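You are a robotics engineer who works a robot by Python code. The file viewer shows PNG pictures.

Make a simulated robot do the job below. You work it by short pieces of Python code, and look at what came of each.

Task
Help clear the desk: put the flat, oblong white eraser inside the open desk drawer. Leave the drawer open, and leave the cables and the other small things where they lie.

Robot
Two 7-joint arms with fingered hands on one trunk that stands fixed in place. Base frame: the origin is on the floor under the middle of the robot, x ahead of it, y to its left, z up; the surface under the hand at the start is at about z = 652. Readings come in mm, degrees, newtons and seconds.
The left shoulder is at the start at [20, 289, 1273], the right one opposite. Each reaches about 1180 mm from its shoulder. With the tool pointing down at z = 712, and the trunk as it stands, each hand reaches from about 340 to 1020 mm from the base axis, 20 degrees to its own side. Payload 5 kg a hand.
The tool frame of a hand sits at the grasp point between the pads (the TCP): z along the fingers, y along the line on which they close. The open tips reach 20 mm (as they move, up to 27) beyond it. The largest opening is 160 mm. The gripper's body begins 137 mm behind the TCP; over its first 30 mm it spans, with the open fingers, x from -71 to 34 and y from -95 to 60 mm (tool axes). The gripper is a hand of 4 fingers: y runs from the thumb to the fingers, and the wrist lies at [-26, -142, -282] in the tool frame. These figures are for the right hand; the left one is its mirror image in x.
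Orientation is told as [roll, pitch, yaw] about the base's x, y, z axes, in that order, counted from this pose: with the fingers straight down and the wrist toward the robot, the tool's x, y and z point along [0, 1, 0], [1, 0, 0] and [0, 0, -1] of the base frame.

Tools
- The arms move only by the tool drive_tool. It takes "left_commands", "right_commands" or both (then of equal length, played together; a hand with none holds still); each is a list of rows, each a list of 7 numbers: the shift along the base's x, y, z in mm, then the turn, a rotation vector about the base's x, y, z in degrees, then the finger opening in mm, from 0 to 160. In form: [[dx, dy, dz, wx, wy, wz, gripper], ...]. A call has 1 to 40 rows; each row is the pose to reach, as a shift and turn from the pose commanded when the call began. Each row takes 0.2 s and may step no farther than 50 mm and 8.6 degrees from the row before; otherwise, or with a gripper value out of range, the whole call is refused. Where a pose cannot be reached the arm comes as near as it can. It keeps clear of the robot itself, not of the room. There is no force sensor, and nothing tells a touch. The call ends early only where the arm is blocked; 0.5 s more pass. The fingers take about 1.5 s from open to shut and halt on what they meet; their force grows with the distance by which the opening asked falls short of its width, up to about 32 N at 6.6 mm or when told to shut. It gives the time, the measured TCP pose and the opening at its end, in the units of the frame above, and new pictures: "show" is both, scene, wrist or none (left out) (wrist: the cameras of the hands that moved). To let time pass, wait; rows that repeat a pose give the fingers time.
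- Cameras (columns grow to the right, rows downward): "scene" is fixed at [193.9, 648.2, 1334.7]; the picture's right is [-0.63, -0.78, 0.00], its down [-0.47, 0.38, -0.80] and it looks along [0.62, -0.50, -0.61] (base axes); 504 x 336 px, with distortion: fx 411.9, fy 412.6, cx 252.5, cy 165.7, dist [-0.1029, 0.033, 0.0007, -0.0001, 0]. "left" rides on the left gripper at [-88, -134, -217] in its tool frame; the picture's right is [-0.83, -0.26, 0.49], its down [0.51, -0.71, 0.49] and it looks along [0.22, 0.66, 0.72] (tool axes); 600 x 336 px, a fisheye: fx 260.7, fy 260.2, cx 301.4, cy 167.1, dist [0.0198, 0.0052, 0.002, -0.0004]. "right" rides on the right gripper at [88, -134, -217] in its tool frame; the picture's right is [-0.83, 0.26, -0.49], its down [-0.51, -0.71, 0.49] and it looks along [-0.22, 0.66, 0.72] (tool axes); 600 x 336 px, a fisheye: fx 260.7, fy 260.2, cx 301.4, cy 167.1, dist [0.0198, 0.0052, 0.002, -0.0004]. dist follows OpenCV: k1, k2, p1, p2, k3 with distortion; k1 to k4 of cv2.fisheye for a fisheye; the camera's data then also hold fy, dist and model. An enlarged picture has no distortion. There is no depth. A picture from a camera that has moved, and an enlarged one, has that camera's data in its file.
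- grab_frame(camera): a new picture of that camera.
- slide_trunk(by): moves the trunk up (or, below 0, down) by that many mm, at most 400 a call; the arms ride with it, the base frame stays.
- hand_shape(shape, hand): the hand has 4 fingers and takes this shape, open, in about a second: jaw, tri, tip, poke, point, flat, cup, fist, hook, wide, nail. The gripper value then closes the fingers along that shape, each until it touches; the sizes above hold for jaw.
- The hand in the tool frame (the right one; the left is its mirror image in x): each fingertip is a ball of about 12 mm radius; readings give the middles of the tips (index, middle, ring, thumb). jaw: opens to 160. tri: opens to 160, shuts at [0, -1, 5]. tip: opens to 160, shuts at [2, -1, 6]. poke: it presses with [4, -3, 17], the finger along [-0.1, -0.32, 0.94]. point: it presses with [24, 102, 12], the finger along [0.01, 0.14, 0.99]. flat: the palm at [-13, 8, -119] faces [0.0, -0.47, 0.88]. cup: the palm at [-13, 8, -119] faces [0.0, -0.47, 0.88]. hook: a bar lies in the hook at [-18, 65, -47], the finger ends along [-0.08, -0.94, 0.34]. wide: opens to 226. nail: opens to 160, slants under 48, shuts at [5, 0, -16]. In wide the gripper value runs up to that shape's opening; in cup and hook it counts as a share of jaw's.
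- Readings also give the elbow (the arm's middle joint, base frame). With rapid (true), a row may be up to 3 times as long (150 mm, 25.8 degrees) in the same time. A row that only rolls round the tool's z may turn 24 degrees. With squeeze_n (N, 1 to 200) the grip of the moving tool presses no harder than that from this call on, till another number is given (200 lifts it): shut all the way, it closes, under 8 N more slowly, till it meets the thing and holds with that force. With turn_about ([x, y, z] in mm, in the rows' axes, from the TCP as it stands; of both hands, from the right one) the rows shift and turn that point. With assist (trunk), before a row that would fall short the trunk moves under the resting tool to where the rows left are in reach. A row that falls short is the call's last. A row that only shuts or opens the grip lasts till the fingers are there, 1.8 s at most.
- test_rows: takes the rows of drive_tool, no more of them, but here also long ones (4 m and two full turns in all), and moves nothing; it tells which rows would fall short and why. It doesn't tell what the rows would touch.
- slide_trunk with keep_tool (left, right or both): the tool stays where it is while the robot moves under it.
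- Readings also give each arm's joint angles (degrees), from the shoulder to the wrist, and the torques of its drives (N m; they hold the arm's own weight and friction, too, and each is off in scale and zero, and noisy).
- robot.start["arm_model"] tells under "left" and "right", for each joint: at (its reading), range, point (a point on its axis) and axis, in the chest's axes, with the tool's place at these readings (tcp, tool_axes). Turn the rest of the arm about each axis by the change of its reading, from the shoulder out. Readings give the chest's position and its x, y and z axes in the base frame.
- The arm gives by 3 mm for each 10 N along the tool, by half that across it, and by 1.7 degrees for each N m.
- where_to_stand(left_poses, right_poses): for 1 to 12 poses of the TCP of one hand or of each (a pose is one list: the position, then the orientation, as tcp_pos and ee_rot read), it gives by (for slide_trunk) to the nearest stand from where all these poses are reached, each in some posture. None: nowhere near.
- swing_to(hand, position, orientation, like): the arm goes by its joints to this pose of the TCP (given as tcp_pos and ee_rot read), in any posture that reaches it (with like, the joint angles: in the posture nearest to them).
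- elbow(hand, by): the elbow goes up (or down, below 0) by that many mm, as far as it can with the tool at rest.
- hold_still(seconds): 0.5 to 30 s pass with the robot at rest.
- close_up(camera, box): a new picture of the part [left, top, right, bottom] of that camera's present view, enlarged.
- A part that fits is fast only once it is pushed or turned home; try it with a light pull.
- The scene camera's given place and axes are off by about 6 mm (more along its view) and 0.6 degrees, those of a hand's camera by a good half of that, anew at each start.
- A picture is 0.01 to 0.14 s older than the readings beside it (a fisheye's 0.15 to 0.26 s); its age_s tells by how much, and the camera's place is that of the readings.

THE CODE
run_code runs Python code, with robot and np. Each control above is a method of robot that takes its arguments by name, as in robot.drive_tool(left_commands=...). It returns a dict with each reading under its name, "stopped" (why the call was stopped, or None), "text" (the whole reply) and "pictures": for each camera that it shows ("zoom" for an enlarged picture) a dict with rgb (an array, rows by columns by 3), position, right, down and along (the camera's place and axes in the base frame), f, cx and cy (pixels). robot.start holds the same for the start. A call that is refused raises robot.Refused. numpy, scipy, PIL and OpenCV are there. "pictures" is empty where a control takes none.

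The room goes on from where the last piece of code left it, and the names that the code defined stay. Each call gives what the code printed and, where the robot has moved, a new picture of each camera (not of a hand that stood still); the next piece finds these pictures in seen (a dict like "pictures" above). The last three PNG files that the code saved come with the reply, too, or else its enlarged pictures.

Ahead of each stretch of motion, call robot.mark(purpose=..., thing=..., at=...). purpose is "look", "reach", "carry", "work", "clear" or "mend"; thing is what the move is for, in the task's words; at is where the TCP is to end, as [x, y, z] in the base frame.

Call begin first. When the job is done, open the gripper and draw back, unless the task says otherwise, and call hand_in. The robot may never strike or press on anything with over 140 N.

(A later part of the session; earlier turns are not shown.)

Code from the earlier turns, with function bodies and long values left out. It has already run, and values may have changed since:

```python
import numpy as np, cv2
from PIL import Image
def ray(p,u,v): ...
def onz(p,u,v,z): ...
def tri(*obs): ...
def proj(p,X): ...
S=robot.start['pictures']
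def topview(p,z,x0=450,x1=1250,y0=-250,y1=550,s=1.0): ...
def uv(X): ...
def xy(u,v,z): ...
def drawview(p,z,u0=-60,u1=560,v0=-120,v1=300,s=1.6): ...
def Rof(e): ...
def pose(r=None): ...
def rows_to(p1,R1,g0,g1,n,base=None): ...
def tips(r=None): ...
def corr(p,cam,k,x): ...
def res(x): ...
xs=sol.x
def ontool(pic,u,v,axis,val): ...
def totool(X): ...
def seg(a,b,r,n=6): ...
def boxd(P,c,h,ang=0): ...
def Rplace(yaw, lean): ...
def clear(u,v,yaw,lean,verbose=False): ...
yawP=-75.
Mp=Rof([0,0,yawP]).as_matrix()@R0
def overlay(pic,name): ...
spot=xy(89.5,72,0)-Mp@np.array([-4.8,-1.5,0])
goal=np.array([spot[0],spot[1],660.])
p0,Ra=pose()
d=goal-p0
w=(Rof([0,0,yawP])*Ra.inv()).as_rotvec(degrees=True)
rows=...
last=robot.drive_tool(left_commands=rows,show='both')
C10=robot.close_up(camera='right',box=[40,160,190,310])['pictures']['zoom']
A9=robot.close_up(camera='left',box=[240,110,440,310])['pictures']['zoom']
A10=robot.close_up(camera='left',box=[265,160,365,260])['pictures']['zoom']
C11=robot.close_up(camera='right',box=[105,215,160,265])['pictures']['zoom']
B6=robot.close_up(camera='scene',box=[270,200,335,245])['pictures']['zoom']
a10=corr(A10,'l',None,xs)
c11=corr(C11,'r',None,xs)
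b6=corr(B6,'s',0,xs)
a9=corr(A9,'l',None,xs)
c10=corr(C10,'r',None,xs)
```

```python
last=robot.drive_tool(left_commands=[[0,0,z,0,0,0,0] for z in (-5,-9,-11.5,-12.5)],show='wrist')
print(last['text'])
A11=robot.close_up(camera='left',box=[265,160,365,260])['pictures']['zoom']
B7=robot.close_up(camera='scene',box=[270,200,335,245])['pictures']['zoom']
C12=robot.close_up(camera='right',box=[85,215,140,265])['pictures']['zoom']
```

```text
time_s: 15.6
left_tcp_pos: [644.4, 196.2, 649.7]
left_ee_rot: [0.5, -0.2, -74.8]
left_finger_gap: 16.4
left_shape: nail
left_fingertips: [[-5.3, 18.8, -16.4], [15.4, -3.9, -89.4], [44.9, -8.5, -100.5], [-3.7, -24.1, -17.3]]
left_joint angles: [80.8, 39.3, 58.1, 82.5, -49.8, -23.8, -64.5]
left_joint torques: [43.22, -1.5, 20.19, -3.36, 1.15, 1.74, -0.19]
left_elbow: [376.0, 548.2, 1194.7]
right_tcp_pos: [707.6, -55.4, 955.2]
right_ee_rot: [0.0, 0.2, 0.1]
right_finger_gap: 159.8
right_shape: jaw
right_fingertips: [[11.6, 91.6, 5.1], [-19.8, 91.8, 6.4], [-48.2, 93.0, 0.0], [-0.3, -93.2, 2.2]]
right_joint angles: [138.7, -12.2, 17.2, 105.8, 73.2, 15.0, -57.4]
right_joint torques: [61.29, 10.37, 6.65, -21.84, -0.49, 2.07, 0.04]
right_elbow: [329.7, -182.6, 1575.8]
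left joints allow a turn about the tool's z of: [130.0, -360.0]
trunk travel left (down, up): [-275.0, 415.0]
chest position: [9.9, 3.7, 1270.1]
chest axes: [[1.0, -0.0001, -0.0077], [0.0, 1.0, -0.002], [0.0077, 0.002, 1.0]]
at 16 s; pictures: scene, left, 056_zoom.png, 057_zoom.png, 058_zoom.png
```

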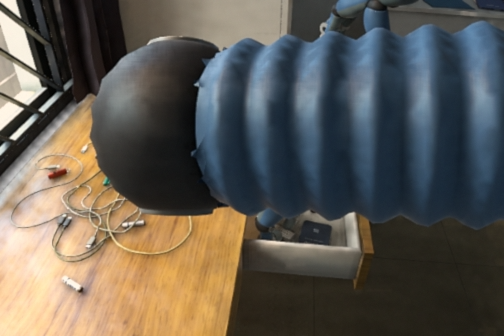

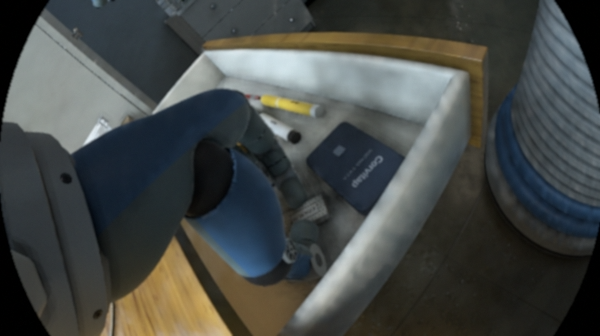

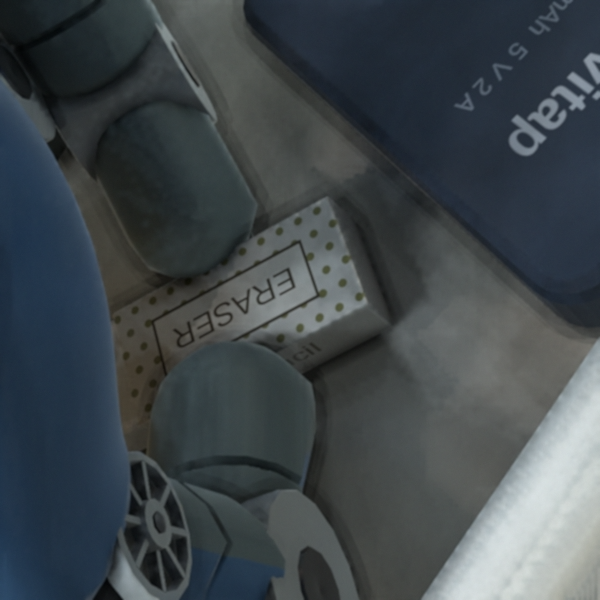

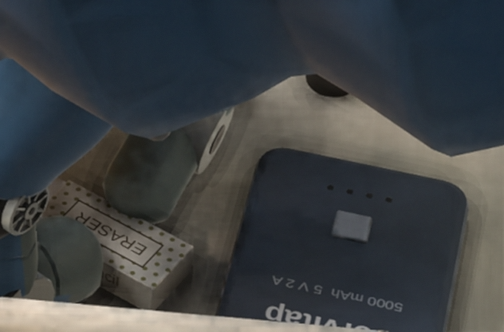

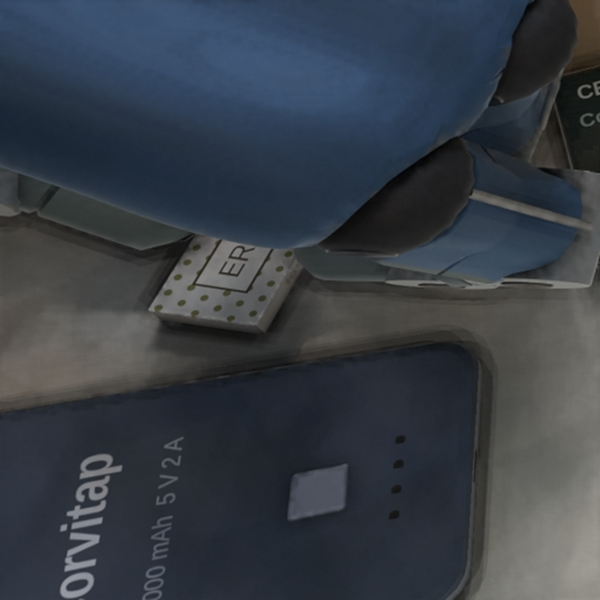

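```python
robot.mark(purpose='clear',thing='white eraser',at=[644,196,860])
last=robot.drive_tool(left_commands=[[0,0,0,0,0,0,30]],show='wrist')
print(last['text'])
A12=robot.close_up(camera='left',box=[265,160,365,260])['pictures']['zoom']
C13=robot.close_up(camera='right',box=[70,195,170,275])['pictures']['zoom']
```

```text
time_s: 17.3
left_tcp_pos: [644.4, 196.5, 649.9]
left_ee_rot: [0.3, -0.4, -74.9]
left_finger_gap: 32.6
left_shape: nail
left_fingertips: [[-4.9, 29.5, -14.8], [14.6, -5.0, -73.6], [45.2, -11.2, -86.8], [-2.4, -30.3, -17.0]]
left_joint angles: [80.5, 39.5, 58.4, 82.5, -49.6, -23.9, -65.0]
left_joint torques: [42.43, -1.36, 20.34, -2.4, 1.13, 1.86, -0.37]
left_elbow: [377.8, 551.8, 1192.0]
right_tcp_pos: [707.7, -55.3, 955.0]
right_ee_rot: [0.0, 0.2, 0.1]
right_finger_gap: 159.8
right_shape: jaw
right_fingertips: [[11.6, 91.6, 5.1], [-19.8, 91.8, 6.4], [-48.2, 93.0, 0.0], [-0.3, -93.2, 2.2]]
right_joint angles: [138.7, -12.2, 17.1, 105.8, 73.2, 14.9, -57.5]
right_joint torques: [61.65, 11.19, 6.27, -22.23, -0.28, 1.85, -0.09]
right_elbow: [331.1, -182.3, 1575.1]
left joints allow a turn about the tool's z of: [130.0, -360.0]
trunk travel left (down, up): [-275.0, 415.0]
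chest position: [10.2, 2.1, 1271.1]
chest axes: [[1.0, 0.0001, -0.0076], [-0.0001, 1.0, -0.0021], [0.0076, 0.0021, 1.0]]
at 17 s; pictures: scene, left, 061_zoom.png, 062_zoom.png
```

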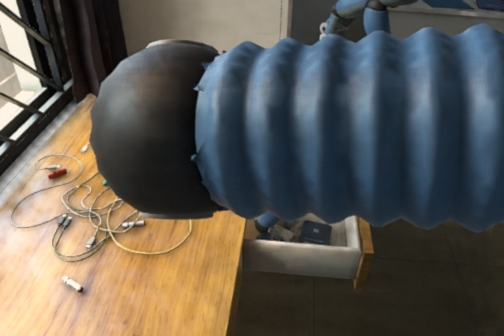

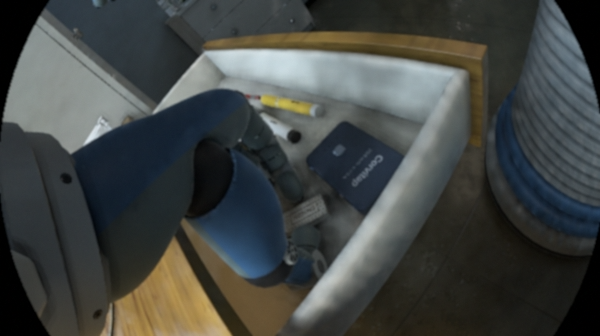

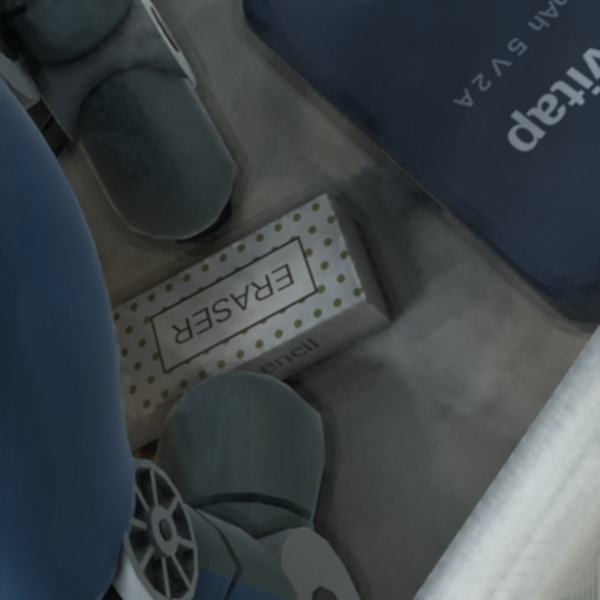

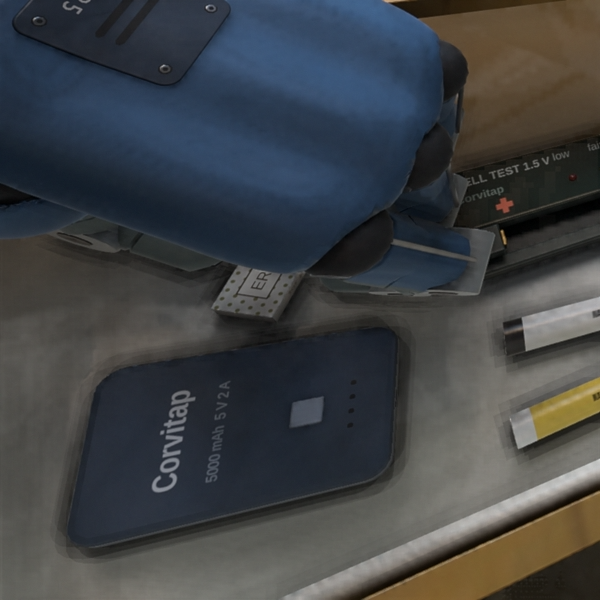

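```python
zs=[6,20,45,78,115,152,185,210,225,230];gs=[30,30,30,30,30,45,75,105,135,160]
rows=[[0,0,float(z),0,0,0,g] for z,g in zip(zs,gs)]
tr=robot.test_rows(left_commands=rows);print(tr['text'])
robot.mark(purpose='clear',thing='white eraser',at=[644,196,879])
last=robot.drive_tool(left_commands=rows,show='both')
print(last['text'])
fr=robot.grab_frame(camera='right')['pictures']['right'];fs=robot.grab_frame(camera='scene')['pictures']['scene']
Image.fromarray(np.hstack([S['right']['rgb'],fr['rgb']])).save('t1.png')
Image.fromarray(np.hstack([S['scene']['rgb'],fs['rgb']])).save('t2.png')
A13=robot.close_up(camera='left',box=[240,120,480,336])['pictures']['zoom']
Image.fromarray(A13['rgb']).save('t3.png')
```

```text
every row is in reach
left fingertips at the last pose, as now bent (base frame): [[649.0, 168.0, 892.0], [659.0, 206.0, 951.0], [686.0, 220.0, 965.0], [636.0, 225.0, 894.0]]
time_s: 19.8
left_tcp_pos: [646.6, 197.1, 877.2]
left_ee_rot: [0.5, 0.0, -75.3]
left_finger_gap: 141.6
left_shape: nail
left_fingertips: [[0.5, 87.5, 4.6], [16.0, -5.1, -73.9], [45.2, -11.2, -86.8], [-1.0, -84.9, 6.0]]
left_joint angles: [106.1, 45.4, 52.9, 98.2, -51.6, -33.2, -49.1]
left_joint torques: [43.84, -5.45, 24.81, -6.08, 1.43, 2.54, -0.1]
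left_elbow: [345.6, 587.2, 1345.8]
right_tcp_pos: [707.9, -55.2, 954.8]
right_ee_rot: [0.0, 0.2, 0.2]
right_finger_gap: 159.8
right_shape: jaw
right_fingertips: [[11.6, 91.6, 5.1], [-19.8, 91.8, 6.4], [-48.2, 93.0, 0.0], [-0.3, -93.2, 2.2]]
right_joint angles: [138.4, -12.0, 17.3, 105.8, 72.6, 15.3, -57.0]
right_joint torques: [62.67, 11.72, 7.81, -20.58, -0.43, 2.24, 0.11]
right_elbow: [333.5, -185.9, 1577.6]
left joints allow a turn about the tool's z of: [150.0, -90.0]
trunk travel left (down, up): [-275.0, 415.0]
chest position: [10.3, 2.3, 1271.9]
chest axes: [[1.0, 0.0, -0.008], [0.0, 1.0, -0.0023], [0.008, 0.0023, 1.0]]
at 20 s; pictures: scene, left, t1.png, t2.png, t3.png
```

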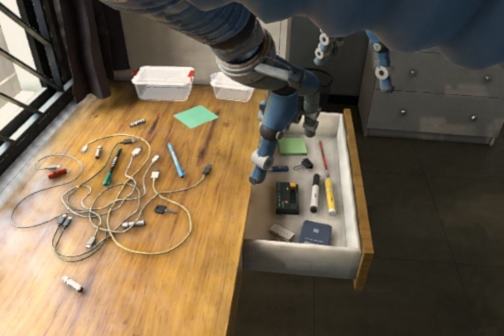

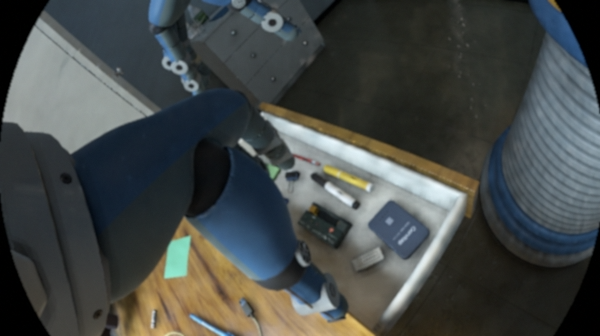

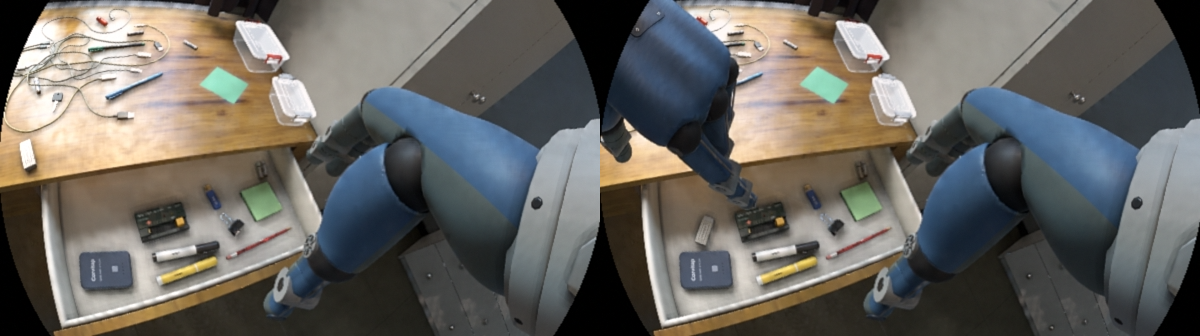

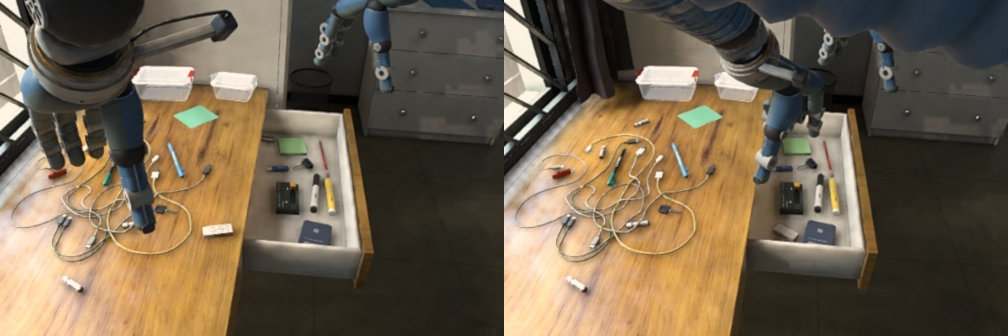

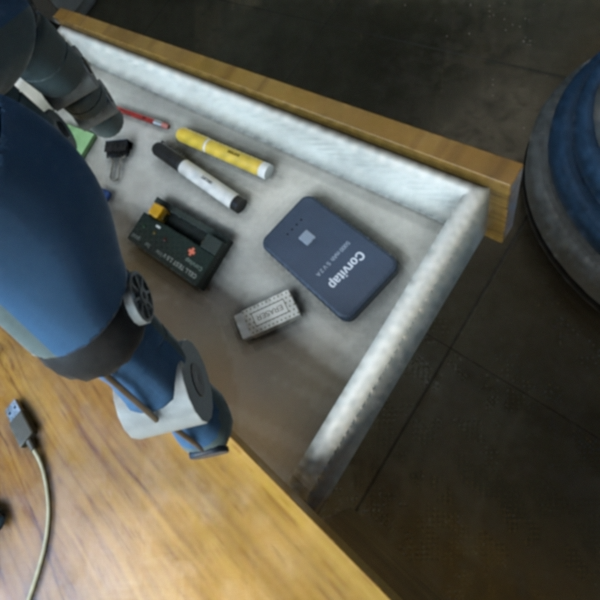

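Request:
hand_in()

```text
Handed in.
```

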